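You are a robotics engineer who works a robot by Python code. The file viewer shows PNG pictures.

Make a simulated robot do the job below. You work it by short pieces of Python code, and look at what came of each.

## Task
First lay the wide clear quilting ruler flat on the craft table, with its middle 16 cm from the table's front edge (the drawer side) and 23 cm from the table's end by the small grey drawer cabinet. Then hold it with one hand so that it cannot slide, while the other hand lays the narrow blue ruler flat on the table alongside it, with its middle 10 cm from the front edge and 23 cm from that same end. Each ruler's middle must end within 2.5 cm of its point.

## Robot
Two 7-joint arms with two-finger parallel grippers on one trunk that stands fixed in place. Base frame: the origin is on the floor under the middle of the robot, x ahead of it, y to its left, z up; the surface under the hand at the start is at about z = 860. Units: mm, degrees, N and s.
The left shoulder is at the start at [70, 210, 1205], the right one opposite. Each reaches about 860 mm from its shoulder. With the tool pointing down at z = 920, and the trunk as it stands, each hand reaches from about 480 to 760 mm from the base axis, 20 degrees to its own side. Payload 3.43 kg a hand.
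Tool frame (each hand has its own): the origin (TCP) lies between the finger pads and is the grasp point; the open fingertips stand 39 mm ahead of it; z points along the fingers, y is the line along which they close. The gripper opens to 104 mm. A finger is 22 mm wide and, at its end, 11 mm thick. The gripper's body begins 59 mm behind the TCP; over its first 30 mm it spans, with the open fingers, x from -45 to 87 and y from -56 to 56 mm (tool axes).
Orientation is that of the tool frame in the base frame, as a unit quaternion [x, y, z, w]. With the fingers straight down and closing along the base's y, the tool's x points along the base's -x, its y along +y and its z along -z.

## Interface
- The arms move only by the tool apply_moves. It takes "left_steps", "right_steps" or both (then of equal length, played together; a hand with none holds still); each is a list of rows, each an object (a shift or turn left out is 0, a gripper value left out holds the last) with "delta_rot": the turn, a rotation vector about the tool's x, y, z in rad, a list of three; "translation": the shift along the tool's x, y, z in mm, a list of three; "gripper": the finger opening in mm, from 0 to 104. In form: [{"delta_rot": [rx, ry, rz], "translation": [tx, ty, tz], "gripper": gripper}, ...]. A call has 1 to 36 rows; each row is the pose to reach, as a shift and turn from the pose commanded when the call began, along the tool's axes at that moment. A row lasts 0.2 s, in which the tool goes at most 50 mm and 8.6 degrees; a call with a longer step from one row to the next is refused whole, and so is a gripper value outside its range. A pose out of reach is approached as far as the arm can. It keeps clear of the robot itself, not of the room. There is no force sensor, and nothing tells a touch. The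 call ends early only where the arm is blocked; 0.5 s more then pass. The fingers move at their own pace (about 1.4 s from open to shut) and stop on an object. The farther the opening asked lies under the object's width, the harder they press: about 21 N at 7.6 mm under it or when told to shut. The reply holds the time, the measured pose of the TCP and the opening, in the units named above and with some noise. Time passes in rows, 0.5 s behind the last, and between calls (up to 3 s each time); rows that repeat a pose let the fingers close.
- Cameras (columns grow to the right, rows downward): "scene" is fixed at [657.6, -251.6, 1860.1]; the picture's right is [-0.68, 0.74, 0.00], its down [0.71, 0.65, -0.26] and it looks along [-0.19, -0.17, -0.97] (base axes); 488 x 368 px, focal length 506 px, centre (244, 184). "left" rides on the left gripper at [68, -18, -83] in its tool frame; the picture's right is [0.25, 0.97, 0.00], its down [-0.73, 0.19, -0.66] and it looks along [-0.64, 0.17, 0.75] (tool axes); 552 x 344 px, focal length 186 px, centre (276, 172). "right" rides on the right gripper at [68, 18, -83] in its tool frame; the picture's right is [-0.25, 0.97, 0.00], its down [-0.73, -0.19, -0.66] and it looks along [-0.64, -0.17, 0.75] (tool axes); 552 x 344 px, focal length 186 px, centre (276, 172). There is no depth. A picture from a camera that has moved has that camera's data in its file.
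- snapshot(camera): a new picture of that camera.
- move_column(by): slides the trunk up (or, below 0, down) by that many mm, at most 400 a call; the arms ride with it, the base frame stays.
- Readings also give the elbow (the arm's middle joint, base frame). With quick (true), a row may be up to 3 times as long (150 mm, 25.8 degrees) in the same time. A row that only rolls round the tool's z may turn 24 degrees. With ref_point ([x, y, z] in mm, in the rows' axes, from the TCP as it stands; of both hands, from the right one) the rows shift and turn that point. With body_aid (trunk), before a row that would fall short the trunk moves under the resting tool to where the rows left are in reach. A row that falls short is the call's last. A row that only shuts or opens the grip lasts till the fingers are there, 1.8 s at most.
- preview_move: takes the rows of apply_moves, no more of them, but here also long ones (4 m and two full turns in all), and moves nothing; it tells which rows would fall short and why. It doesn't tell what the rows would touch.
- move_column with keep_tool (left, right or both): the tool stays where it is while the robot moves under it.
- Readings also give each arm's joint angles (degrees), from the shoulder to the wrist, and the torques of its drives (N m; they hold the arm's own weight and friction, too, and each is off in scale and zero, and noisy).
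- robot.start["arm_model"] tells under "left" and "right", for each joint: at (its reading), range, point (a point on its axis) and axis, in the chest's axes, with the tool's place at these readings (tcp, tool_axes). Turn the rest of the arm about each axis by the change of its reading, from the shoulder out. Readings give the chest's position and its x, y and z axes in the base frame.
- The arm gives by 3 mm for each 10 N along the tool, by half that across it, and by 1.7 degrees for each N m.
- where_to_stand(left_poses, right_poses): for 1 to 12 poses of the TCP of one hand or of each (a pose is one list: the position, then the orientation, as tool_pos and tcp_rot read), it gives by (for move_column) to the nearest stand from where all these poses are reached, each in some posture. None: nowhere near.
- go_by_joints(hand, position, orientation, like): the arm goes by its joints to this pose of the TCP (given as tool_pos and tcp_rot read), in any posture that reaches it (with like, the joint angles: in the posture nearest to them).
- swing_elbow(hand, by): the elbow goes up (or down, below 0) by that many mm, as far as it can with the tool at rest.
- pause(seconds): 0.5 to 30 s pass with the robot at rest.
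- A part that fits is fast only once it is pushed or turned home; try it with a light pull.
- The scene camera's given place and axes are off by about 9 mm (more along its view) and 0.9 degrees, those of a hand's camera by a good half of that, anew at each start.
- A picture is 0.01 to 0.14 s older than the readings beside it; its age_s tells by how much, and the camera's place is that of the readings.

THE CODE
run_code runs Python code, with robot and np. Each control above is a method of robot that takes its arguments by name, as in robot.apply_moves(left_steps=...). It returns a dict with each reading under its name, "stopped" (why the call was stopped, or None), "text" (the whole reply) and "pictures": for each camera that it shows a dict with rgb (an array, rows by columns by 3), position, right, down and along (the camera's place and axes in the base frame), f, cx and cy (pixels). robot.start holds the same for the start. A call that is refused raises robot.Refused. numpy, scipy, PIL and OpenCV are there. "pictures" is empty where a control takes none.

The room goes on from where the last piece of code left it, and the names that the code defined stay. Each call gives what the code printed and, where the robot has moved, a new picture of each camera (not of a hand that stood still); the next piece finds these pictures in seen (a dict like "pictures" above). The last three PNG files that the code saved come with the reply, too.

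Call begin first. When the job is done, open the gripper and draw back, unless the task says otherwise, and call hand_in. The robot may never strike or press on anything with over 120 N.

Request:
begin()

```text
The code runs in /workdir/runs/start0.
clock: 0.0
left_tool_pos: [514.6, -7.9, 1149.3]
left_tcp_rot: [0.0, 1.0, 0.0, 0.0]
left_opening: 103.8
left_joint angles: [126.4, 0.1, -106.9, 76.1, -83.7, 39.1, 162.7]
left_joint torques: [19.16, 3.97, 4.95, -5.2, 0.44, 0.39, 0.14]
left_elbow: [363.0, 182.6, 1411.4]
right_tool_pos: [351.0, -497.3, 1113.5]
right_tcp_rot: [0.0, 1.0, 0.0, -0.001]
right_opening: 104.3
right_joint angles: [-2.6, 131.2, -5.6, 110.3, -65.4, 35.1, 117.1]
right_joint torques: [7.71, 13.06, 5.94, -3.5, 0.0, 0.12, 0.11]
right_elbow: [112.6, -479.2, 1436.9]
trunk travel left (down, up): [-700.0, 240.0]
chest position: [4.1, -2.6, 1204.0]
chest axes: [[1.0, 0.0002, -0.0033], [-0.0002, 1.0, 0.0021], [0.0033, -0.0021, 1.0]]
at 0 s; pictures: scene, right, left
```

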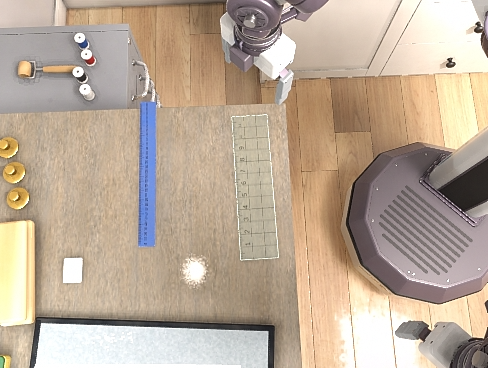

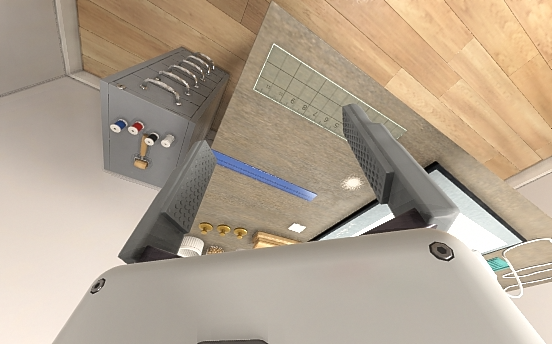

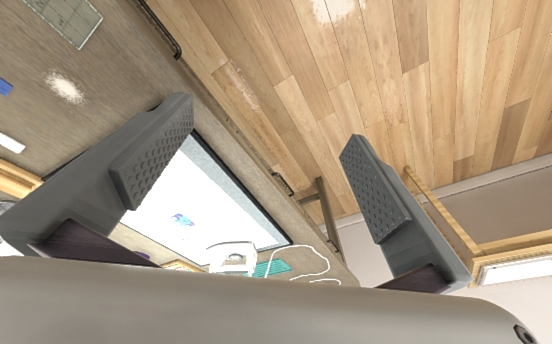

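```python
from PIL import Image
import json
print(robot.start.keys())
P=robot.start['pictures']
for k,v in P.items():
    print(k,{a:(b if a!='rgb' else b.shape) for a,b in v.items()})
print(robot.start['arm_model'])
def up(p,name,s=3,box=None):
    im=Image.fromarray(p['rgb'])
    if box: im=im.crop(box)
    im=im.resize((im.width*s,im.height*s),Image.LANCZOS); im.save(name)
up(P['scene'],'s.png'); up(P['right'],'r.png'); up(P['left'],'l.png')
```

```text
dict_keys(['stopped', 'text', 'clock', 'left_tool_pos', 'left_tcp_rot', 'left_opening', 'left_joint angles', 'left_joint torques', 'left_elbow', 'right_tool_pos', 'right_tcp_rot', 'right_opening', 'right_joint angles', 'right_joint torques', 'right_elbow', 'trunk travel left (down, up)', 'chest position', 'chest axes', 'pictures', 'arm_model'])
scene {'position': array([ 657.6, -251.6, 1860.1]), 'right': array([-0.6758,  0.737 ,  0.    ]), 'down': array([ 0.7125,  0.6533, -0.2559]), 'along': array([-0.1886, -0.1729, -0.9667]), 'f': 505.5, 'cx': 244.0, 'cy': 184.0, 'age_s': 0.116, 'rgb': (368, 488, 3)}
right {'position': array([ 284.7, -480.3, 1195.9]), 'right': array([ 2.548e-01,  9.670e-01, -4.000e-04]), 'down': array([ 0.7303, -0.1921,  0.6556]), 'along': array([ 0.6339, -0.1673, -0.7552]), 'f': 185.8, 'cx': 276.0, 'cy': 172.0, 'age_s': 0.042, 'rgb': (344, 552, 3)}
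left {'position': array([ 447.7,  -24.3, 1232.1]), 'right': array([-2.530e-01,  9.675e-01, -5.000e-04]), 'down': array([0.7298, 0.1912, 0.6564]), 'along': array([ 0.6351,  0.1657, -0.7544]), 'f': 185.8, 'cx': 276.0, 'cy': 172.0, 'age_s': 0.023, 'rgb': (344, 552, 3)}
{'left': {'at': [126.41, 0.12, -106.91, 76.07, -83.68, 39.11, 162.66], 'range': [[-66.0, 170.0], [-23.0, 147.0], [-147.0, 147.0], [2.0, 144.0], [-84.0, 84.0], [-115.0, 115.0], [-172.0, 172.0]], 'point': [[66.0, 141.4, 0.2], [66.0, 212.1, 0.0], [151.6, 212.4, 63.5], [356.4, 184.3, 204.8], [459.8, -15.8, 206.1], [505.7, -1.8, 147.6], [506.0, -1.9, 92.6]], 'axis': [[0.0, -1.0, 0.0021], [-0.5963, 0.0017, 0.8028], [-0.8028, -0.0033, -0.5963], [0.57, 0.2893, -0.769], [-0.7371, -0.2336, -0.6342], [-0.2981, 0.9545, -0.0051], [-0.0057, 0.0036, 1.0]], 'slides': [False, False, False, False, False, False, False], 'tcp': [506.9, -2.5, -51.9], 'tool_axes': [[-1.0, -0.0002, -0.0057], [-0.0002, 1.0, -0.0036], [0.0057, -0.0036, -1.0]]}, 'right': {'at': [-2.56, 131.22, -5.59, 110.25, -65.44, 35.11, 117.06], 'range': [[-66.0, 170.0], [-23.0, 147.0], [-147.0, 147.0], [2.0, 144.0], [-84.0, 84.0], [-115.0, 115.0], [-172.0, 172.0]], 'point': [[66.0, -136.3, 0.8], [66.0, -206.9, 0.9], [68.9, -286.9, 71.2], [105.7, -475.5, 231.8], [322.3, -453.1, 174.5], [342.5, -492.1, 112.8], [342.8, -492.2, 57.8]], 'axis': [[0.0, -1.0, 0.0021], [-0.9991, 0.0001, 0.0413], [0.0272, -0.7508, 0.6599], [0.1283, 0.6573, 0.7426], [0.3687, -0.7267, 0.5796], [0.8907, 0.4546, 0.0034], [0.0055, -0.0033, -1.0]], 'slides': [False, False, False, False, False, False, False], 'tcp': [343.6, -492.7, -86.7], 'tool_axes': [[-1.0, 0.0002, -0.0055], [0.0003, 1.0, -0.0033], [0.0055, -0.0033, -1.0]]}}
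at 0 s; pictures: s.png, r.png, l.png
```

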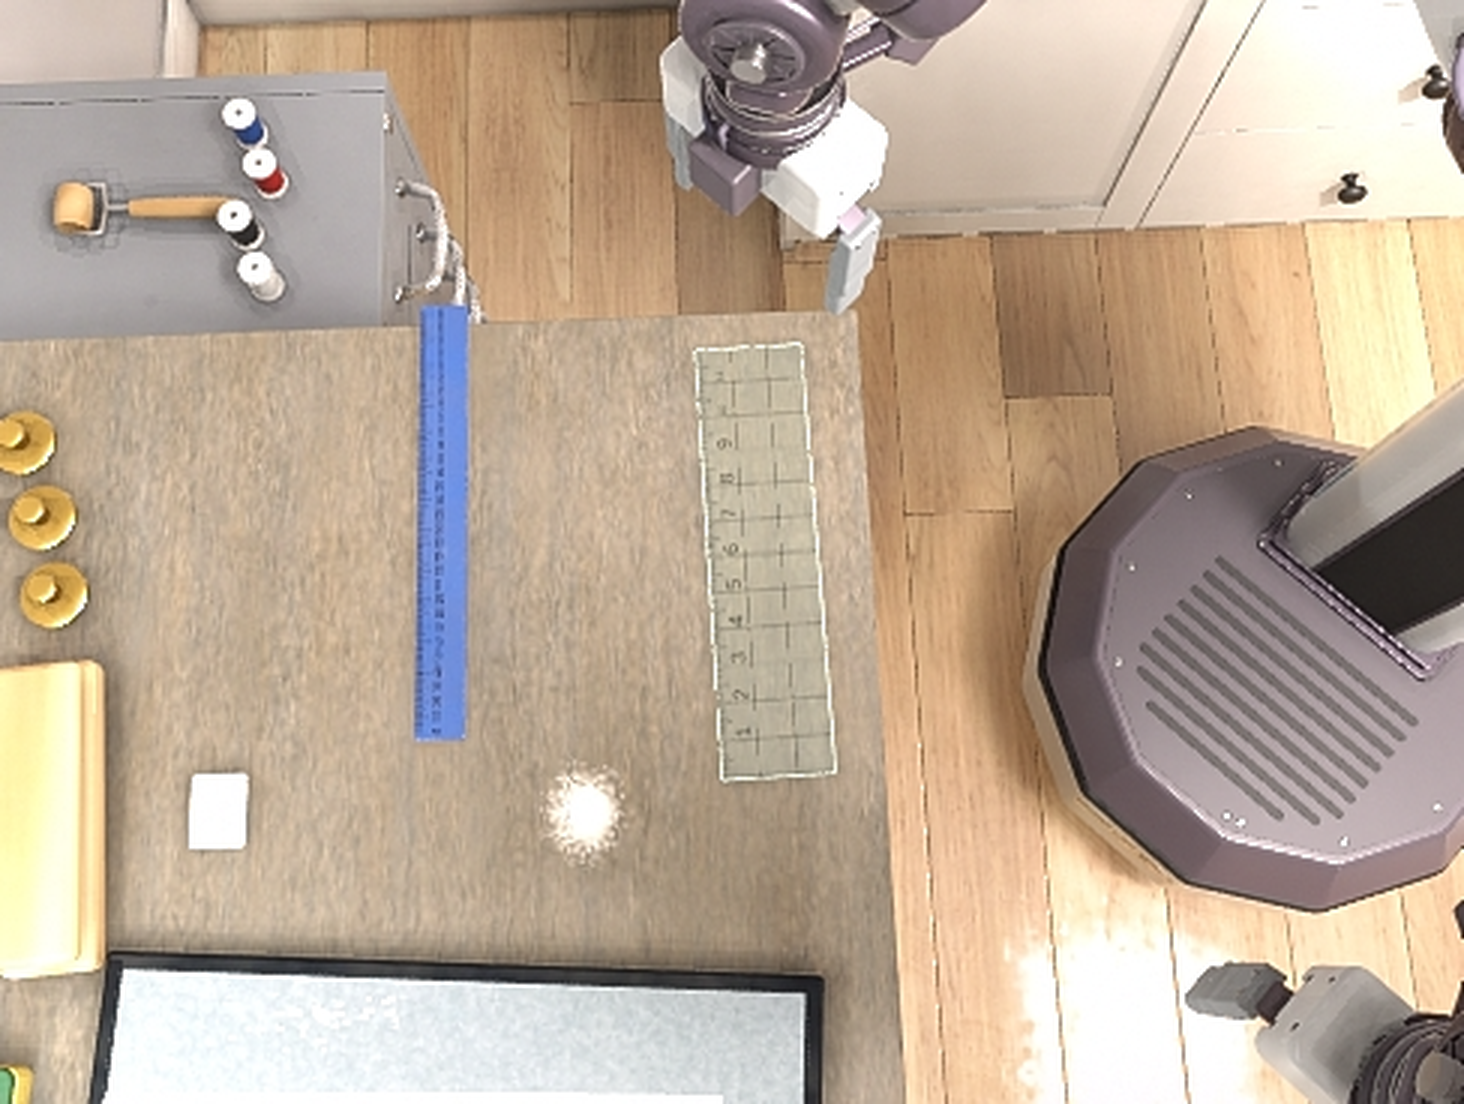

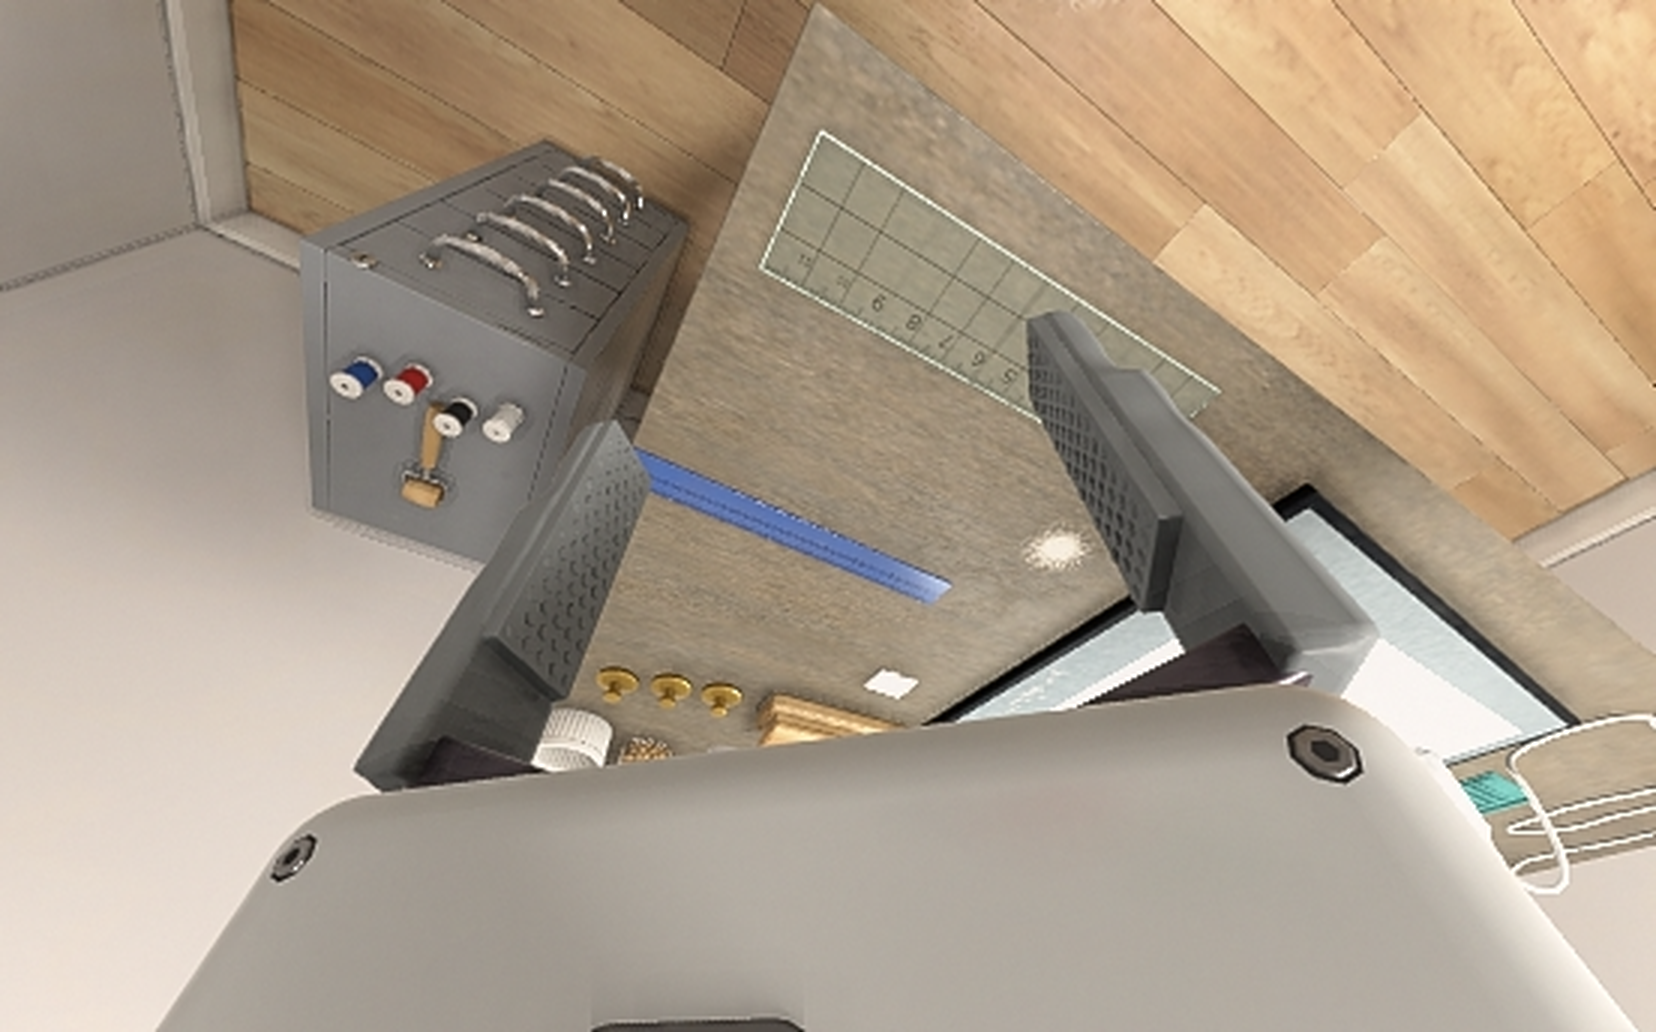

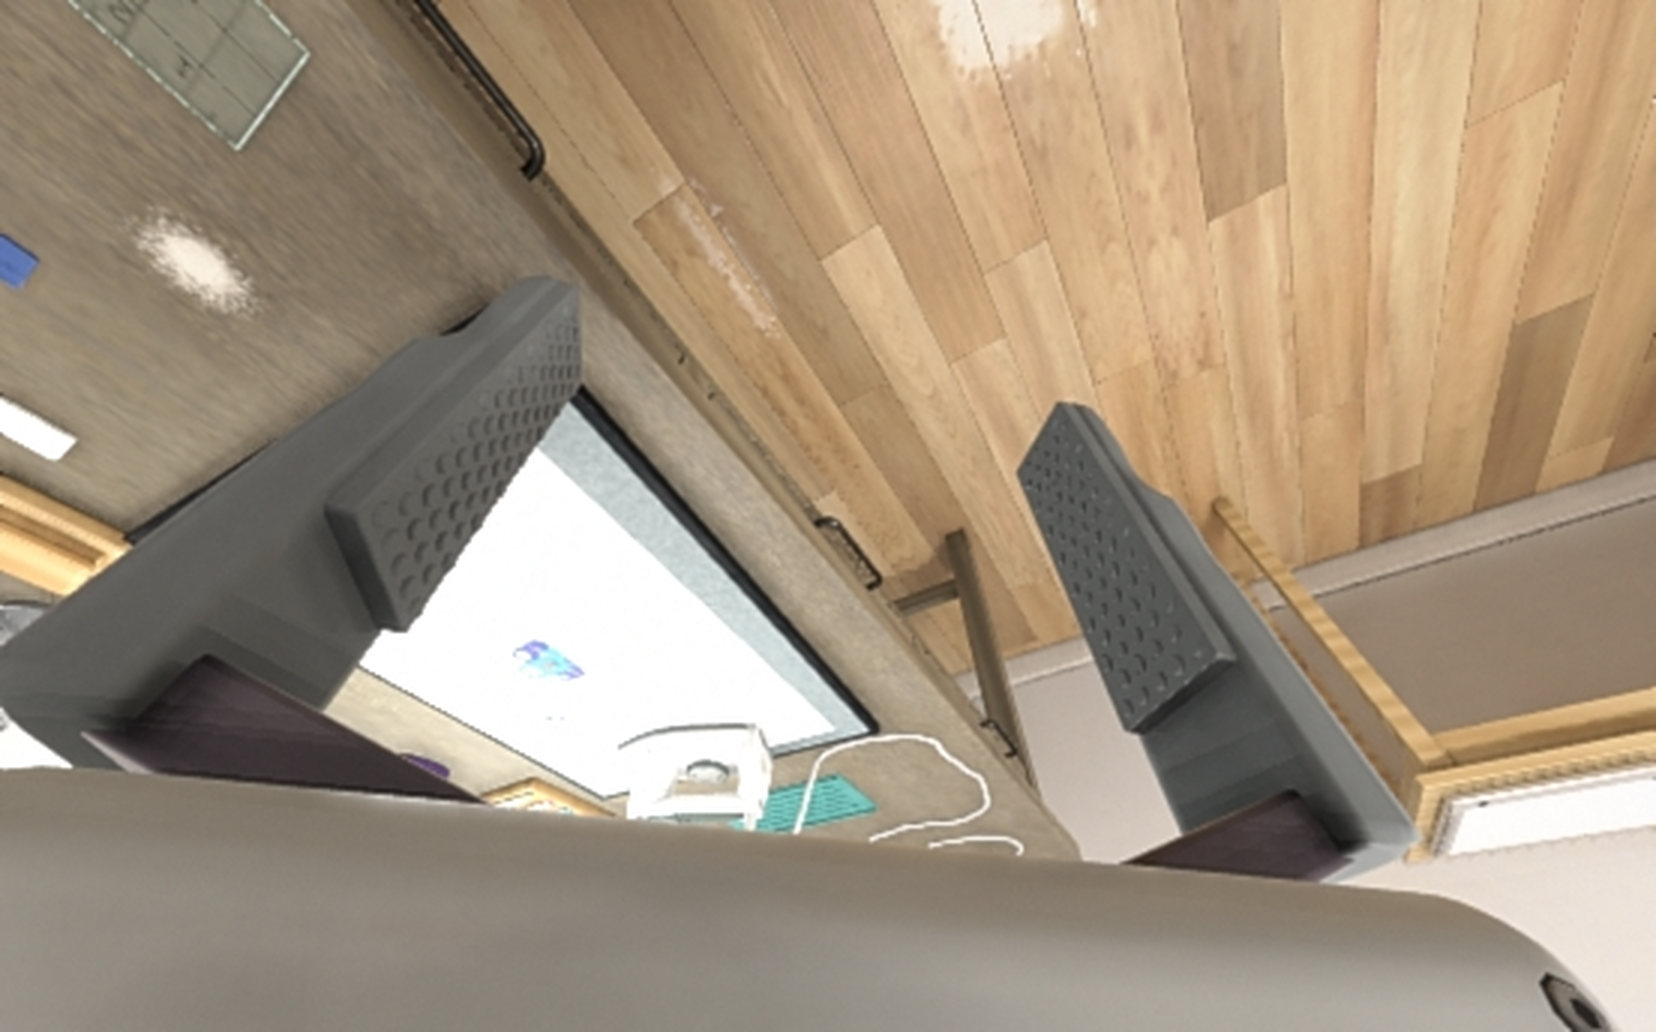

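```python
from scipy.spatial.transform import Rotation as Rot
np.set_printoptions(precision=1,suppress=True,linewidth=150)
def ray(p,u,v):
    d=np.array(p['along'])+ (u-p['cx'])/p['f']*np.array(p['right'])+(v-p['cy'])/p['f']*np.array(p['down'])
    return np.array(p['position'],float),d/np.linalg.norm(d)
def plane(p,u,v,z=860):
    o,d=ray(p,u,v); return o+d*(z-o[2])/d[2]
def proj(p,X):
    q=np.array(X,float)-p['position']; 
    return np.array([p['cx']+p['f']*q@p['right']/(q@p['along']),p['cy']+p['f']*q@p['down']/(q@p['along'])])
def tri(*obs):
    A=np.zeros((3,3));b=np.zeros(3)
    rs=[ray(*o) for o in obs]
    for o,d in rs:
        M=np.eye(3)-np.outer(d,d);A+=M;b+=M@o
    X=np.linalg.solve(A,b)
    return X,[round(np.linalg.norm(np.cross(X-o,d)),1) for o,d in rs]
S0,R0,L0=P['scene'],P['right'],P['left']
pts={'corner':((857,311),(815,3),None),
'c1':((802,343),(821,131),None),'c2':((695,350),(761,266),None),'c3':((836,772),(1219,390),(308,52)),'c4':((722,780),None,(239,149)),
'b1':((465,739),(951,586),(39,262)),'b2':((415,741),(930,603),(19,290)),'b3':((467,306),None,None),'b4':((421,307),None,None),
'mat':((823,977),(1310,483),None),'fe':((905,1100),(1656,655),None),'ee':((0,341),(635,440),None)}
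for k,(s,r,l) in pts.items():
    obs=[(c,x[0]/3,x[1]/3) for c,x in ((S0,s),(R0,r),(L0,l)) if x]
    print(k,[plane(*o) for o in obs], tri(*obs) if len(obs)>1 else '')
```

```text
corner [array([ 271.5, -484.8,  860. ]), array([ 273.8, -483.5,  860. ])] (array([ 274. , -483.4,  866.4]), [np.float64(0.1), np.float64(0.1)])
c1 [array([ 316.2, -497.4,  860. ]), array([ 319.8, -493.3,  860. ])] (array([ 319.2, -493.9,  870.2]), [np.float64(1.1), np.float64(1.1)])
c2 [array([ 371.3, -549.6,  860. ]), array([ 373. , -543.5,  860. ])] (array([ 372.3, -545.3,  865. ]), [np.float64(2.8), np.float64(2.8)])
c3 [array([ 526.5, -279.1,  860. ]), array([ 525.4, -274.2,  860. ]), array([ 523.1, -280.7,  860. ])] (array([ 524.1, -277.9,  863.1]), [np.float64(3.0), np.float64(2.0), np.float64(1.7)])
c4 [array([ 581. , -330.7,  860. ]), array([ 580.1, -332.6,  860. ])] (array([ 580.3, -331.1,  861.2]), [np.float64(0.8), np.float64(0.8)])
b1 [array([ 675.9, -474.1,  860. ]), array([ 674.9, -469.3,  860. ]), array([ 681.2, -480.6,  860. ])] (array([ 675.3, -471.7,  864.2]), [np.float64(1.5), np.float64(4.1), np.float64(3.0)])
b2 [array([ 699.1, -497.5,  860. ]), array([ 693.4, -490.8,  860. ]), array([ 705.4, -504.5,  860. ])] (array([ 698.2, -494.4,  863.1]), [np.float64(2.4), np.float64(6.5), np.float64(4.7)])
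b3 [array([ 456.4, -692.3,  860. ])] 
b4 [array([ 479.1, -715.9,  860. ])] 
mat [array([ 629.2, -199.2,  860. ]), array([ 627.6, -192.6,  860. ])] (array([ 627.4, -196.8,  861.9]), [np.float64(3.1), np.float64(3.1)])
fe [array([ 649.8, -112.6,  860. ]), array([962.1, 212.3, 860. ])] (array([ 644.1, -127.3, 1020.1]), [np.float64(10.2), np.float64(10.2)])
ee [array([ 698.9, -917.1,  860. ]), array([ 462.1, -669.6,  860. ])] (array([ 688.8, -988.4,  537. ]), [np.float64(121.3), np.float64(121.3)])
at 0 s; pictures: none, as the robot has not moved
```

```python
import time; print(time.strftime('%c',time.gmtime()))
C=np.array([273.,-484.,0]); U=np.array([1,1,0])/2**.5; V=np.array([1,-1,0])/2**.5; Z=np.array([0,0,1.])
def W(u,v,z): return C+u*U+v*V+z*Z
def T(X): X=np.array(X,float); return np.array([(X-C)@U,(X-C)@V,X[2]])
last=robot.start
cmd={h:[np.array(last[h+'_tool_pos'],float),Rot.from_quat([0,1,0,0])] for h in ('left','right')}
def rep(r,hands=('left','right')):
    for h in hands:
        R=Rot.from_quat(r[h+'_tcp_rot'])
        print(h,'T',T(r[h+'_tool_pos']),'err',T(r[h+'_tool_pos'])-T(cmd[h][0]),'rot err',np.degrees((cmd[h][1].inv()*R).as_rotvec()),'open',r[h+'_opening'],'\n   q',r[h+'_joint angles'],'tau',r[h+'_joint torques'])
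    print('stopped',r['stopped'],'chest',r['chest position'],'t',r['clock'])
def rows_to(h,wps,step=30,rstep=6):
    # wps: list of (pos,Rot,grip or None)
    p0,R0_=cmd[h]; rows=[]; pp,RR=p0,R0_
    for p,R,g in wps:
        p=pp if p is None else np.array(p,float); R=RR if R is None else R
        rv=(RR.inv()*R).as_rotvec()
        n=max(1,int(np.ceil(max(np.linalg.norm(p-pp)/step,np.degrees(np.linalg.norm(rv))/rstep))))
        for i in range(1,n+1):
            pi=pp+(p-pp)*i/n; Ri=RR*Rot.from_rotvec(rv*i/n)
            row={'translation':R0_.inv().apply(pi-p0).tolist(),'delta_rot':(R0_.inv()*Ri).as_rotvec().tolist()}
            if g is not None: row['gripper']=float(g)
            rows.append(row)
        pp,RR=p,R
    return rows,pp,RR
def move(h,wps,step=30,rstep=6,hold=0,show=True):
    global last
    rows,p,R=rows_to(h,wps,step,rstep)
    rows+= [rows[-1]]*hold
    r=robot.apply_moves(**{h+'_steps':rows}); last=r
    cmd[h]=[p,R]
    if r['stopped']: print('STOPPED',r['text'])
    if show: rep(r,(h,))
    return r
def prev(h,wps,step=30,rstep=6):
    rows,p,R=rows_to(h,wps,step,rstep)
    return robot.preview_move(**{h+'_steps':rows})
ims=[]
for g in (76,32,0):
    r=move('right',[(None,None,g)],hold=1)
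    ims.append(r['pictures']['right'])
print(r['text'])
fing=ims
Image.fromarray(np.vstack([np.hstack([R0['rgb'],ims[0]['rgb']]),np.hstack([ims[1]['rgb'],ims[2]['rgb']])])).resize((1656,1032),Image.LANCZOS).save('f.png')
```

```text
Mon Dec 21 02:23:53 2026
right T [  46.4   62.5 1113.4] err [ 0.6 -2.1 -0.1] rot err [0.  0.1 0. ] open 76.3 
   q [-2.4, 131.3, -5.5, 110.5, -65.5, 35.3, 117.2] tau [8.02, 13.13, 5.7, -3.18, 0.0, 0.11, 0.07]
stopped None chest [4.0, -2.5, 1204.0] t 1.7
Traceback (most recent call last):
  File "code3", line 42, in <module>
    ims.append(r['pictures']['right'])
               ~~~~~~~~~~~~~^^^^^^^^^
KeyError: 'right'
at 2 s; pictures: scene, right
```

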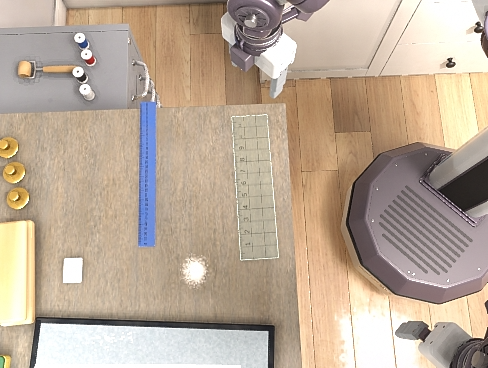

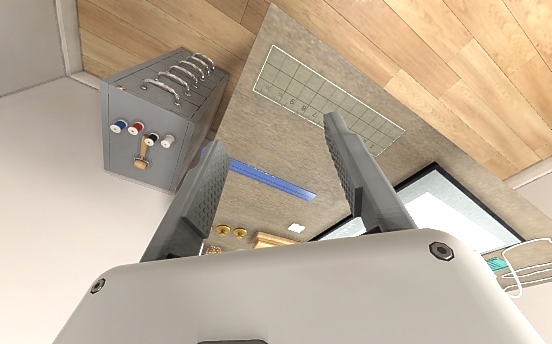

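```python
def snap(c): return robot.snapshot(camera=c)['pictures'][c]
ims=[snap('right')]
for g in (32,0):
    r=move('right',[(None,None,g)],hold=1)
    ims.append(snap('right'))
print(r['text'])
fing=[R0]+ims
box=(170,80,390,240)
tiles=[np.array(Image.fromarray(p['rgb']).crop(box).resize((880,640),Image.LANCZOS)) for p in fing]
Image.fromarray(np.vstack([np.hstack(tiles[:2]),np.hstack(tiles[2:])])).save('f.png')
print({a:b for a,b in ims[-1].items() if a!='rgb'})
```

```text
right T [  46.    62.3 1113.3] err [ 0.3 -2.3 -0.2] rot err [-0.1  0.2  0. ] open 31.9 
   q [-2.3, 131.3, -5.6, 110.5, -65.6, 35.4, 117.2] tau [7.59, 13.13, 6.39, -3.43, 0.04, 0.08, 0.11]
stopped None chest [4.1, -2.6, 1204.0] t 2.8
right T [  46.    62.3 1115. ] err [ 0.3 -2.3  1.5] rot err [ 0.1 -0.1  0.1] open 0.2 
   q [-2.0, 131.2, -5.5, 111.0, -65.6, 34.9, 117.6] tau [7.45, 13.16, 5.73, -3.17, 0.0, 0.08, 0.04]
stopped None chest [4.1, -2.6, 1204.0] t 3.8
clock: 3.8
left_tool_pos: [514.8, -7.7, 1149.7]
left_tcp_rot: [0.0, 1.0, 0.001, 0.0]
left_opening: 103.8
left_joint angles: [126.5, 0.0, -107.0, 75.8, -83.8, 39.3, 162.4]
left_joint torques: [18.95, 3.85, 5.15, -5.23, 0.4, 0.39, 0.11]
left_elbow: [363.0, 182.6, 1411.4]
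right_tool_pos: [349.6, -495.5, 1115.0]
right_tcp_rot: [0.001, 1.0, -0.001, 0.001]
right_opening: 0.2
right_joint angles: [-2.0, 131.2, -5.5, 111.0, -65.6, 34.9, 117.6]
right_joint torques: [7.45, 13.16, 5.73, -3.17, 0.0, 0.08, 0.04]
right_elbow: [110.3, -478.3, 1437.3]
right joints allow a turn about the tool's z of: [50.0, -290.0]
trunk travel left (down, up): [-700.0, 240.0]
chest position: [4.1, -2.6, 1204.0]
chest axes: [[1.0, 0.0, -0.0033], [0.0, 1.0, 0.0021], [0.0033, -0.0021, 1.0]]
{'position': array([ 282.4, -476.1, 1197.2]), 'right': array([ 0.3,  1. , -0. ]), 'down': array([ 0.7, -0.2,  0.7]), 'along': array([ 0.6, -0.2, -0.8]), 'f': 185.8, 'cx': 276.0, 'cy': 172.0, 'age_s': 0.034}
at 4 s; pictures: scene, right, f.png
```

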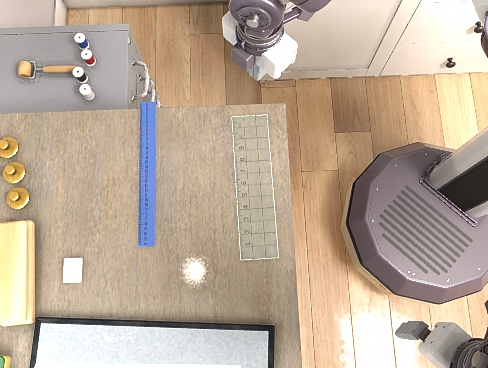

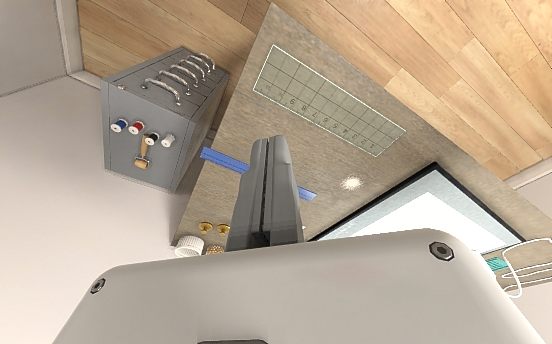

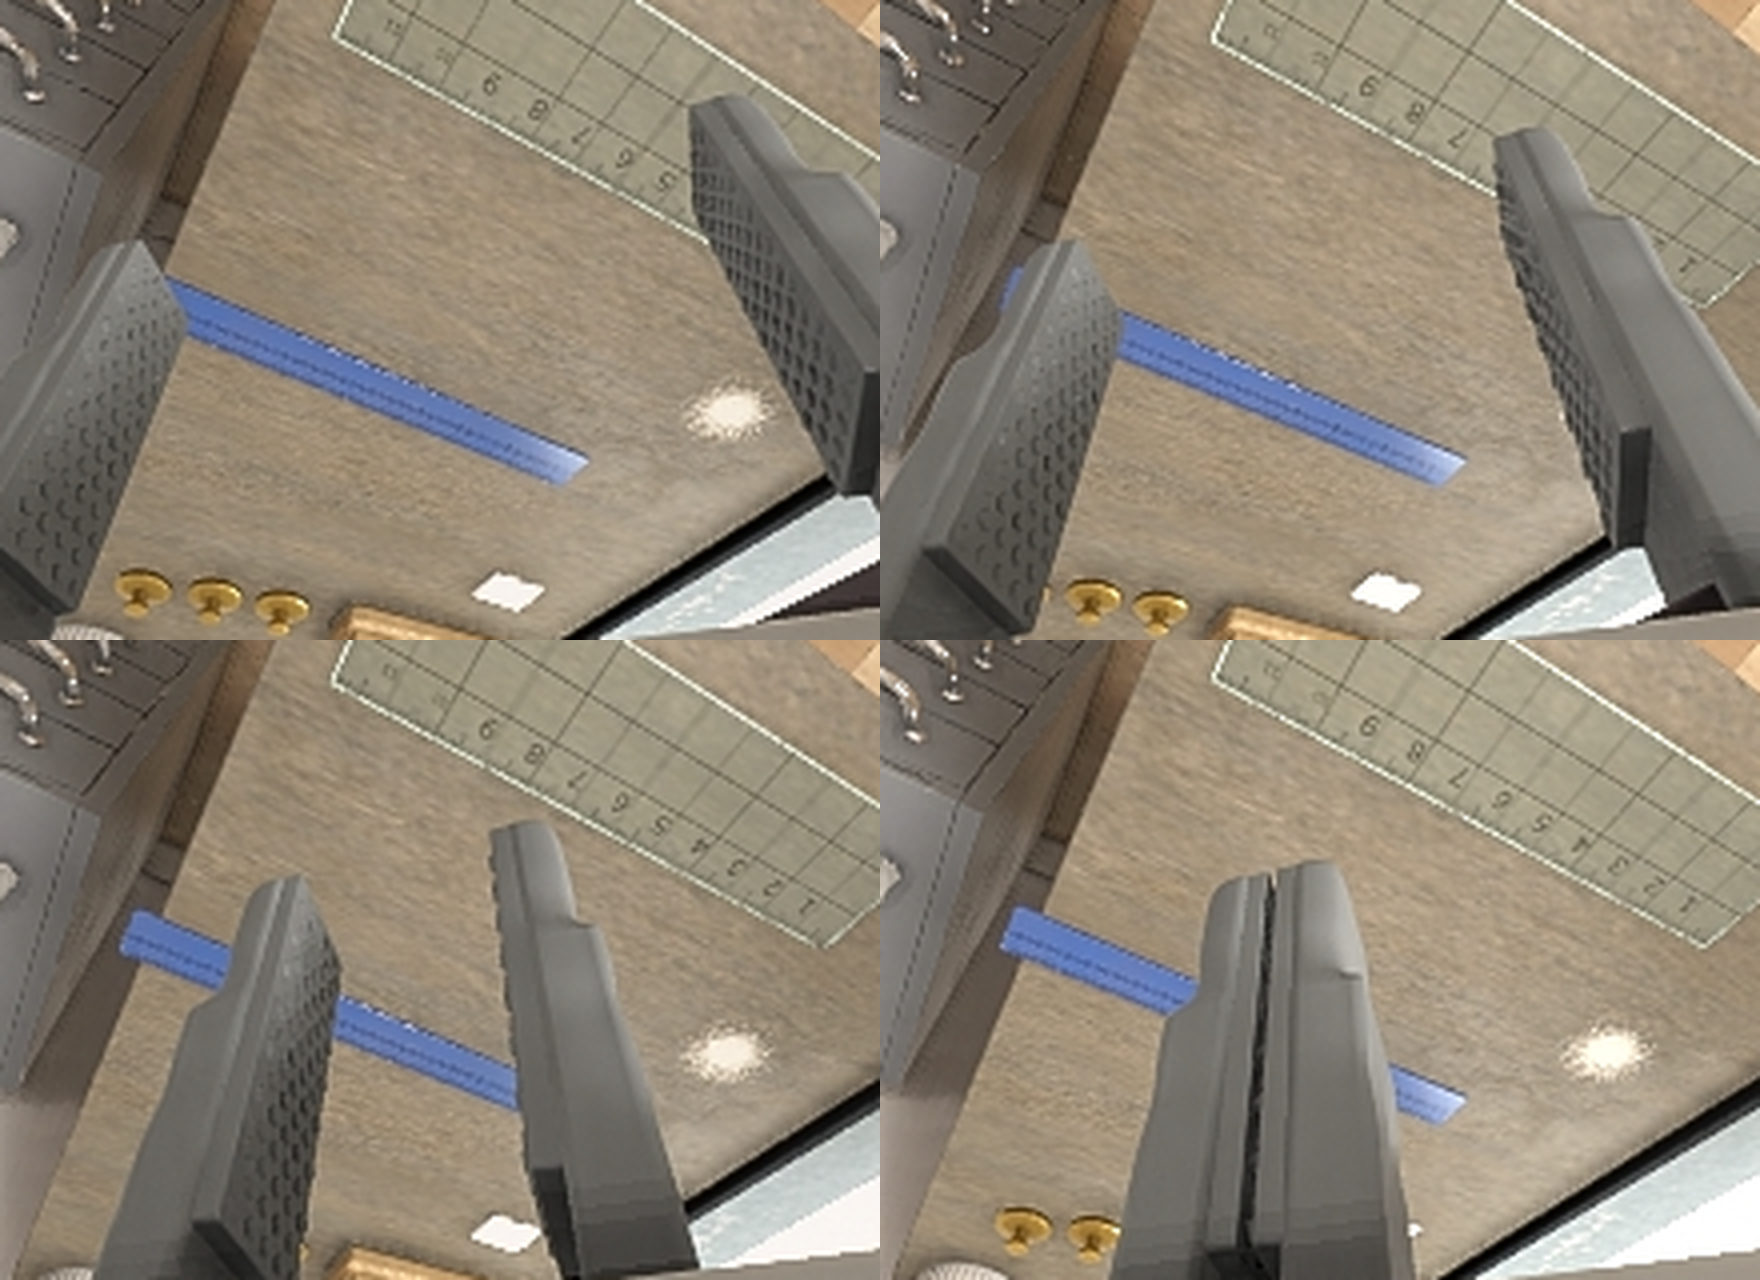

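```python
Rt=Rot.from_quat(robot.start['right_tcp_rot']); pt=np.array(robot.start['right_tool_pos'])
camT={'position':np.array([68,18,-83.]),'right':Rt.inv().apply(R0['right']),'down':Rt.inv().apply(R0['down']),'along':Rt.inv().apply(R0['along']),'f':185.8,'cx':276,'cy':172}
print(Rt.inv().apply(R0['position']-pt))
def yplane(u,v,y):
    o,d=ray(camT,u,v); return o+d*(y-o[1])/d[1]
def xplane(u,v,x):
    o,d=ray(camT,u,v); return o+d*(x-o[0])/d[0]
obs={104:[(139,240),(690,104),(188,322),(692,205)],76:[(1077-880,240),(1494-880,138),(1122-880,318),(1499-880,228)],32:[(302,875-640),(491,829-640),(342,965-640),None],0:[(1267-880,874-640),(1276-880,872-640),None,None]}
for g,o in obs.items():
    for i,q in enumerate(o):
        if q is None: continue
        u,v=170+q[0]/4,80+q[1]/4
        s=-1 if i%2==0 else 1
        print(g,i,yplane(u,v,s*g/2),xplane(u,v,10 if i<2 else -10))
```

```text
[ 66.5  17.  -82.3]
104 0 [ 10.9 -52.   37.2] [ 10.  -53.1  39. ]
104 1 [ 3.6 52.  52.9] [10.  48.6 39.4]
104 2 [ -9.1 -52.   37.3] [-10.  -52.8  38.7]
104 3 [-18.3  52.   53.6] [-10.   48.7  40.4]
76 0 [ 11.7 -38.   30. ] [ 10.  -39.7  33.4]
76 1 [-0.2 38.  54.4] [10.  35.  33.9]
76 2 [ -7.  -38.   31.3] [-10.  -40.2  35.8]
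76 3 [-24.2  38.   60.2] [-10.   34.9  38.2]
32 0 [ 14.  -16.   18.6] [ 10.  -18.5  26.1]
32 1 [ 39.5  16.  -29.1] [10.  13.9 26.6]
32 2 [ -5.1 -16.   19.4] [-10.  -18.3  26.3]
0 0 [19.1  0.   3.9] [10.  -3.3 20. ]
0 1 [15.4  0.  10.3] [10.  -1.9 20. ]
at 4 s; pictures: none, as the robot has not moved
```

```python
def frame(x,z):
    z=np.array(z,float);z/=np.linalg.norm(z); x=np.array(x,float); x=x-z*(x@z); x/=np.linalg.norm(x)
    return Rot.from_matrix(np.column_stack([x,np.cross(z,x),z]))
RD=frame(-U,-Z)
print(RD.as_quat())
print(prev('right',[(W(175,74,1020),RD,104),(W(175,74,895),RD,104),(W(230,165,895),RD,104),(W(137,293,885),RD,104)],step=200,rstep=60)['text'])
r=move('right',[(W(100,74,1020),RD,104)],hold=2)
A1=snap('right'); up(A1,'r.png')
```

```text
[-0.4  0.9  0.  -0. ]
right hand would fall short: row 4 (row 4: joint 1, 2 at its end (1 is at the shoulder); short by 106.0 mm and 0.0 degrees; another posture of the arm reaches the last pose; with body_aid the robot looks for a place from which the rows are in reach)
right T [  99.3   70.5 1021.3] err [-0.7 -3.5  1.3] rot err [ 0.   0.3 -0. ] open 104.0 
   q [-21.5, 129.7, 0.4, 112.8, -52.0, 23.7, 84.0] tau [11.36, 11.78, 5.76, -1.9, 0.04, 0.05, 0.06]
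stopped None chest [4.6, -2.4, 1204.0] t 6.0
at 6 s; pictures: scene, right, r.png
```

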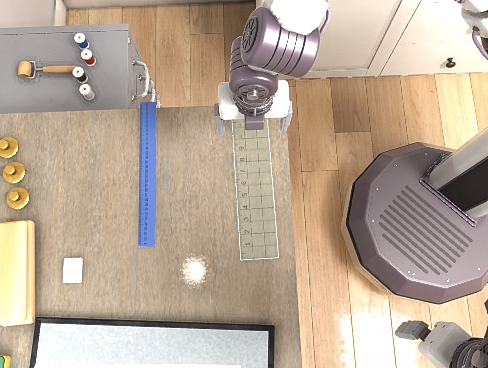

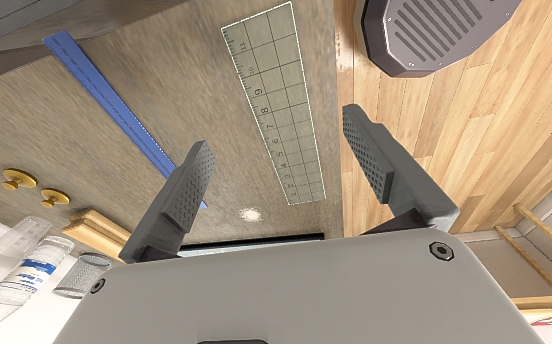

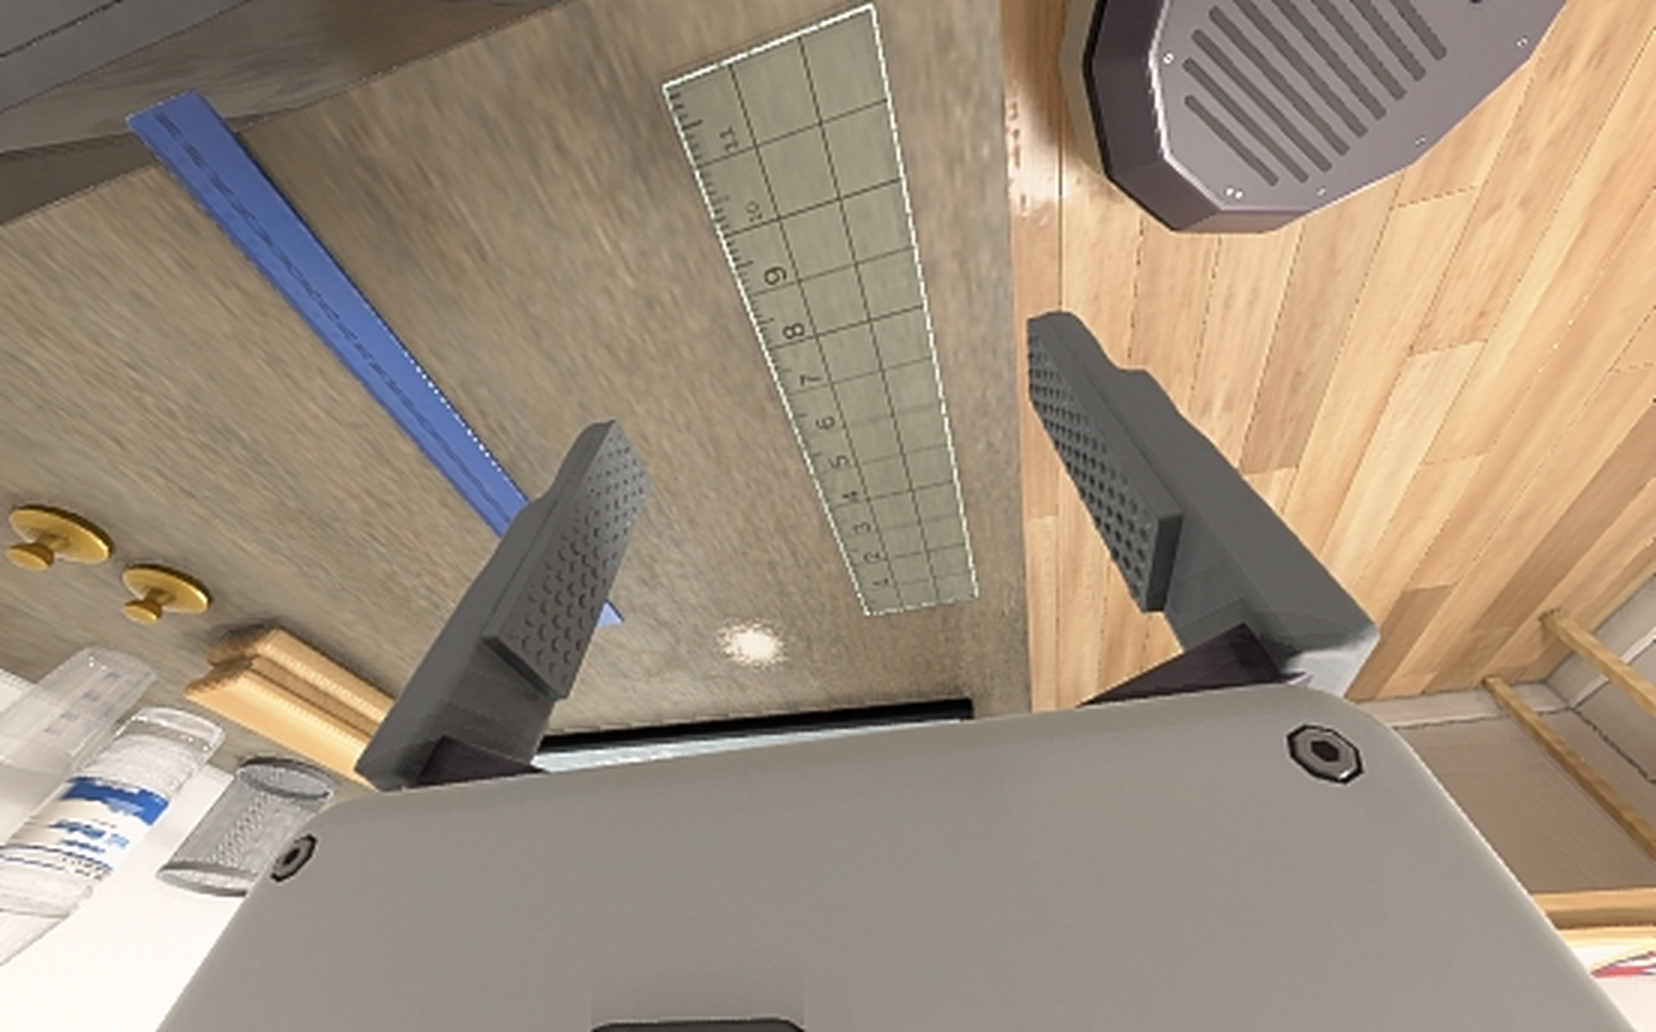

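```python
for k,(q,q0) in {'c1':((873,5),(821,131)),'c2':((664,86),(761,266)),'c3':((977,596),(1219,390)),'c4':((868,614),None),'b1':((622,621),(951,586)),'b3':((194,90),None),'b4':((128,119),None),'fe1':((1001,5),None),'fe2':((1031,700),None),'ee1':((565,0),None),'ee2':((0,226),None),'mat':((972,702),(1310,483))}.items():
    o=(A1,q[0]/3,q[1]/3)
    print(k,T(plane(*o,z=862)), (T(tri(o,(R0,q0[0]/3,q0[1]/3))[0]) if q0 else ''))
AM=robot.start['arm_model']
def fk(h,q,chest):
    m=AM[h]; R=np.eye(3); t=np.zeros(3); pts=[]
    for i in range(7):
        a=np.array(m['axis'][i]);a=a/np.linalg.norm(a); p=np.array(m['point'][i])
        pts.append(R@p+t)
        Ri=Rot.from_rotvec(a*np.radians(q[i]-m['at'][i])).as_matrix()
        t=R@(p-Ri@p)+t; R=R@Ri
    CA=np.array(robot.start['chest axes']).T
    tcp=CA@(R@np.array(m['tcp'])+t)+chest
    return tcp,Rot.from_matrix(CA@R@np.array(m['tool_axes']).T),[CA@p+chest for p in pts]
a=fk('right',last['right_joint angles'],np.array(last['chest position']));print(a[0],last['right_tool_pos'],a[1].as_quat(),a[2])
```

```text
c1 [ 28.9  38.7 862. ] [ 27.7  39.1 861.4]
c2 [ 31.  112.2 862. ] [ 30.1 116.8 845.4]
c3 [324.7  29.8 862. ] [324.9  29.9 861.9]
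c4 [324.9 102.4 862. ] 
b1 [290.3 266.6 862. ] [301.3 277.9 851.9]
b3 [ -8.7 269.6 862. ] 
b4 [ -8.1 300.2 862. ] 
fe1 [ 39.1  -0.8 862. ] 
fe2 [462.1  -1.7 862. ] 
ee1 [  3.2 133.2 862. ] 
ee2 [  5.5 385.4 862. ] 
mat [453.4  44.2 862. ] [454.6  44.4 861.5]
[ 391.1 -461.6 1022.3] [393.1, -463.6, 1021.3] [-0.4  0.9 -0.   0. ] [array([  70.6, -138.7, 1204.3]), array([  70.6, -209.3, 1204.3]), array([  95.6, -291.3, 1267.6]), array([ 182.1, -482.4, 1404.4]), array([ 371.1, -436.4, 1291. ]), array([ 390.6, -460.4, 1221.8]), array([ 390.7, -460.7, 1166.8])]
at 6 s; pictures: none, as the robot has not moved
```

```python
from scipy.optimize import least_squares
rng=np.random.default_rng(0)
def ik(h,p,R,chz=1204,n=25,q0=None):
    lim=np.array(AM[h]['range']); chest=np.array([4.5,-2.5,chz]); out=[]
    def f(q):
        a=fk(h,q,chest); return np.r_[a[0]-p,200*(R.inv()*a[1]).as_rotvec(),0.02*(q-lim.mean(1))/(lim[:,1]-lim[:,0])*10]
    for i in range(n):
        s=rng.uniform(lim[:,0]+3,lim[:,1]-3) if (q0 is None or i) else np.clip(q0,lim[:,0]+3.1,lim[:,1]-3.1)
        r=least_squares(f,s,bounds=(lim[:,0]+3,lim[:,1]-3),max_nfev=60)
        out.append((np.linalg.norm(r.fun[:6]),r.x,T(fk(h,r.x,chest)[2][3])))
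    out.sort(key=lambda a:round(a[0],0)); return out
def pose(p,R): return list(map(float,p))+list(map(float,R.as_quat()))
print(robot.where_to_stand(right_poses=[pose(W(175,74,895),RD),pose(W(230,165,895),RD),pose(W(140,288,885),RD),pose(W(230,95,885),RD)])['text'])
for chz in (1204,1100,1000):
    print(chz)
    for o in ik('right',W(140,288,885),RD,chz,n=8)[:4]: print('  ',o)
```

```text
by: None
1204
   (np.float64(0.0006262221796736065), array([  71.5,   31.1,   13. ,   11.8,   37.6,  -85. , -115.8]), array([ 125.7,    4.6, 1136.8]))
   (np.float64(14.985384824809632), array([  88.7,   36.9, -144. ,   19.2,  -58.7,   48.6,   44. ]), array([ 118.2,   11.4, 1173.2]))
   (np.float64(14.98538482598523), array([  88.7,   36.9, -144. ,   19.2,  -58.7,   48.6,   44. ]), array([ 118.2,   11.4, 1173.2]))
   (np.float64(51.31576747345994), array([-63. , 139.6,  -4.7,  66.8, -12.1,  35.1,  87.5]), array([  65.8,    5.8, 1299.4]))
1100
   (np.float64(0.0009361649896226703), array([  65. ,   34.1,   19.2,   41.8,  -11.5, -111.6,  -72.7]), array([  97.7,    2.7, 1004.2]))
   (np.float64(0.0006849667352919618), array([  81.3,   31.9,   -1.6,   12.4,   50.8,  -97.9, -126.9]), array([ 133.3,    9.2, 1084.7]))
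   (np.float64(0.008936086457278454), array([  81.1,   31.9,   -1.7,   12.8,   50.8,  -98.3, -126.9]), array([ 133.1,    9.1, 1083.4]))
   (np.float64(9.947092564327567), array([106.6,  34.6, 144. ,  32.6,  54.1,  58.1, 143.3]), array([  94.5,   11.8, 1157.3]))
1000
   (np.float64(0.00015419760557309757), array([  88.9,   39.6,   15.8,   17.1,  -43.9, -112. ,  -43. ]), array([  77. ,   17.4, 1024.1]))
   (np.float64(0.00015419742608221344), array([  88.9,   39.6,   15.8,   17.1,  -43.9, -112. ,  -43. ]), array([  77. ,   17.4, 1024.1]))
   (np.float64(0.0018404226455206165), array([  93.9,   40.9,    8.8,    8.7,  -44.8, -106.2,  -41.7]), array([  70.3,   15.4, 1048.2]))
   (np.float64(14.545905506289403), array([119.7,  32.9, 144. ,  37.1,  49.4,  67.9, 138.5]), array([  90. ,   -4.6, 1122.2]))
at 6 s; pictures: scene
```

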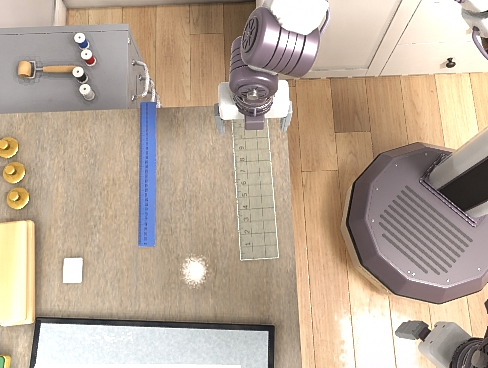

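```python
def RL(th,yaw=0):
    th=np.radians(th); d=Rot.from_rotvec(Z*np.radians(yaw)).apply(V)
    return frame(d*np.cos(th)+Z*np.sin(th), d*np.sin(th)-Z*np.cos(th))
for chz in (1204,1120):
  for th in (35,45):
    R=RL(th); tip=W(345,150,865); p=tip-R.apply([-10,0,28])
    print(chz,th,T(p))
    for o in ik('left',p,R,chz,n=6)[:3]: print('  ',o)
print('white cab base',[T(plane(S0,u/3,v/3,0)) for u,v in ((782,250),(1460,215))])
for k,s,r in (('grey top far',(386,73),(301,240)),('spool blue',(238,113),(347,381)),('spool white',(254,267),(497,427)),('roller',(75,207),(422,492))):
    X,e=tri((S0,s[0]/3,s[1]/3),(R0,r[0]/3,r[1]/3)); print(k,T(X),e)
print('shoulders',T([70,-210,1204]),T([70,210,1204]))
```

```text
1204 35 [345.  142.1 893.7]
   (np.float64(60.01499865914085), array([ 69.1, -20. , -78.5,  46.1, -37.1, -28.5, -97.7]), array([ 457. , -312.8, 1094.7]))
   (np.float64(60.01499862016587), array([ 69.1, -20. , -78.5,  46.1, -37.1, -28.5, -97.7]), array([ 457. , -312.8, 1094.7]))
   (np.float64(130.3806572640414), array([ 32.5, -20. , -49. ,  72.5,   9. , -57. , 169. ]), array([ 381.7, -397.1,  939.9]))
1204 45 [345.  137.3 891.9]
   (np.float64(112.19035540239676), array([ 30.4, -20. , -47.2,  71.8,   7. , -49. , 169. ]), array([ 375.7, -403.9,  933.3]))
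   (np.float64(112.19035538784966), array([ 30.4, -20. , -47.2,  71.8,   7. , -49. , 169. ]), array([ 375.7, -403.9,  933.3]))
   (np.float64(169.158144416992), array([ 72.9, -20. , 144. ,   5. ,  53.4,  -6.7,  20.4]), array([ 497.6, -335.1, 1080.8]))
1120 35 [345.  142.1 893.7]
   (np.float64(57.16603923354673), array([ 82. , -20. , -82.7,  49.3, -45.6, -21.7, -81.7]), array([ 468.3, -301. , 1079.3]))
   (np.float64(57.1660392338498), array([ 82. , -20. , -82.7,  49.3, -45.6, -21.7, -81.7]), array([ 468.3, -301. , 1079.3]))
   (np.float64(57.166039275381316), array([ 82. , -20. , -82.7,  49.3, -45.6, -21.7, -81.7]), array([ 468.3, -301. , 1079.3]))
1120 45 [345.  137.3 891.9]
   (np.float64(31.662216576448213), array([ 78. , -20. , -80.6,  50.8, -39.3, -27.8, -87.9]), array([ 466.1, -303.5, 1058.1]))
   (np.float64(31.66221657637041), array([ 78. , -20. , -80.6,  50.8, -39.3, -27.8, -87.9]), array([ 466.1, -303.5, 1058.1]))
   (np.float64(119.18217674128185), array([ 35.5, -20. , -52.3,  80.3,  15.6, -60.1, 169. ]), array([ 389.8, -387.6,  866. ]))
white cab base [array([-470.7,    1.2,    0. ]), array([-482.6, -914.6,    0. ])]
grey top far [-355.8  391.7  620.2] [np.float64(5.5), np.float64(5.5)]
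spool blue [-302.2  516.6  646.7] [np.float64(7.0), np.float64(7.0)]
spool white [-150.5  494.4  649.7] [np.float64(6.7), np.float64(6.7)]
roller [-223.2  661.4  633.3] [np.float64(6.9), np.float64(6.9)]
shoulders [  50.2 -337.3 1204. ] [ 347.2 -634.3 1204. ]
at 6 s; pictures: none, as the robot has not moved
```

```python
def best_left(tipuv,th,chz,n=3):
    lim=np.array(AM['left']['range']); chest=np.array([4.5,-2.5,chz]); res=[]
    tip=W(*tipuv,865)
    def f(x):
        R=RL(th,x[7]); p=tip-R.apply([-10,0,22]); a=fk('left',x[:7],chest)
        return np.r_[a[0]-p,400*(R.inv()*a[1]).as_rotvec(),0.002*x[7]]
    for i in range(n):
        s=np.r_[np.array([78,-19,-80,50,-39,-27,-88])+(rng.normal(0,15,7) if i else 0),0]
        lo=np.r_[lim[:,0]+3,-60];hi=np.r_[lim[:,1]-3,60]
        r=least_squares(f,np.clip(s,lo+.1,hi-.1),bounds=(lo,hi),max_nfev=60)
        res.append((round(np.linalg.norm(r.fun[:6]),1),r.x))
    return min(res,key=lambda a:a[0])
for tipuv in ((370,140),(350,140)):
  for chz in (1204,1100,1000):
    for th in (35,45,55):
        print(tipuv,chz,th,*best_left(tipuv,th,chz,n=2))
```

```text
(370, 140) 1204 35 60.6 [ 74.7 -20.  -81.9  40.5 -46.4 -17.7 -99.2  -9.7]
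(370, 140) 1204 45 28.6 [  70.9  -20.   -81.7   40.2  -35.6  -18.5 -104.2   -8.6]
(370, 140) 1204 55 3.4 [  67.4  -20.   -85.1   39.2  -22.6  -15.4 -107.6   -8.2]
(370, 140) 1100 35 55.2 [ 93.5 -20.  -98.2  45.2 -47.    4.2 -80.8 -15.7]
(370, 140) 1100 45 20.7 [ 88.2 -20.  -92.6  43.6 -41.3  -3.3 -86.4 -13.7]
(370, 140) 1100 55 0.0 [ 78.3 -19.1 -82.   51.1 -33.8 -29.2 -89.7   0. ]
(370, 140) 1000 35 57.3 [ 108.8  -20.  -108.6   47.7  -41.3   21.4  -68.6  -19. ]
(370, 140) 1000 45 21.7 [ 104.1  -20.  -103.1   45.7  -38.6   13.2  -72.1  -17.2]
(370, 140) 1000 55 0.5 [ 88.4 -19.8 -73.3  50.9 -46.1 -27.7 -85.3  -1.2]
(350, 140) 1204 35 64.7 [ 74.8 -20.  -83.4  42.9 -46.3 -16.9 -98.4 -12.2]
(350, 140) 1204 45 32.7 [  70.8  -20.   -82.9   42.5  -35.7  -18.2 -103.7  -11. ]
(350, 140) 1204 55 7.3 [  67.   -20.   -85.5   41.5  -22.9  -15.7 -107.9  -10.4]
(350, 140) 1100 35 59.6 [ 92.9 -20.  -96.4  47.2 -47.6   2.6 -82.  -17.7]
(350, 140) 1100 45 25.1 [ 87.8 -20.  -91.9  45.9 -41.4  -4.1 -87.1 -16. ]
(350, 140) 1100 55 0.0 [ 78.1 -20.  -81.8  51.1 -33.8 -27.4 -91.4  -3.3]
(350, 140) 1000 35 61.6 [ 108.4  -20.  -105.8   49.5  -42.7   19.3  -70.   -20.7]
(350, 140) 1000 45 26.1 [ 103.7  -20.  -100.9   47.7  -39.4   11.6  -73.4  -19.2]
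(350, 140) 1000 55 0.0 [ 90.1 -20.  -76.9  51.1 -44.8 -21.3 -84.8  -6.4]
at 6 s; pictures: none, as the robot has not moved
```

```python
cmd['right'][0]=cmd['right'][0]+(-0.3*U-2.7*V+0.8*Z)
def RDa(a): # ruler direction turned by a degrees from U toward V
    a=np.radians(a); return frame(-(U*np.cos(a)+V*np.sin(a)),-Z)
r=move('right',[(W(177,72,1000),RDa(-1.5),88),(W(177,72,925),None,88)],step=20,hold=2)
A2=snap('right'); up(A2,'r.png')
```

```text
right T [176.5  71.6 926. ] err [-0.5 -0.4  1. ] rot err [-0.2 -0.1 -0. ] open 87.9 
   q [-48.1, 133.0, 15.3, 107.4, -43.5, 15.0, 91.7] tau [14.99, 6.83, 5.02, -1.87, 0.05, 0.14, 0.06]
stopped None chest [5.8, -2.1, 1205.1] t 8.4
at 8 s; pictures: scene, right, r.png
```

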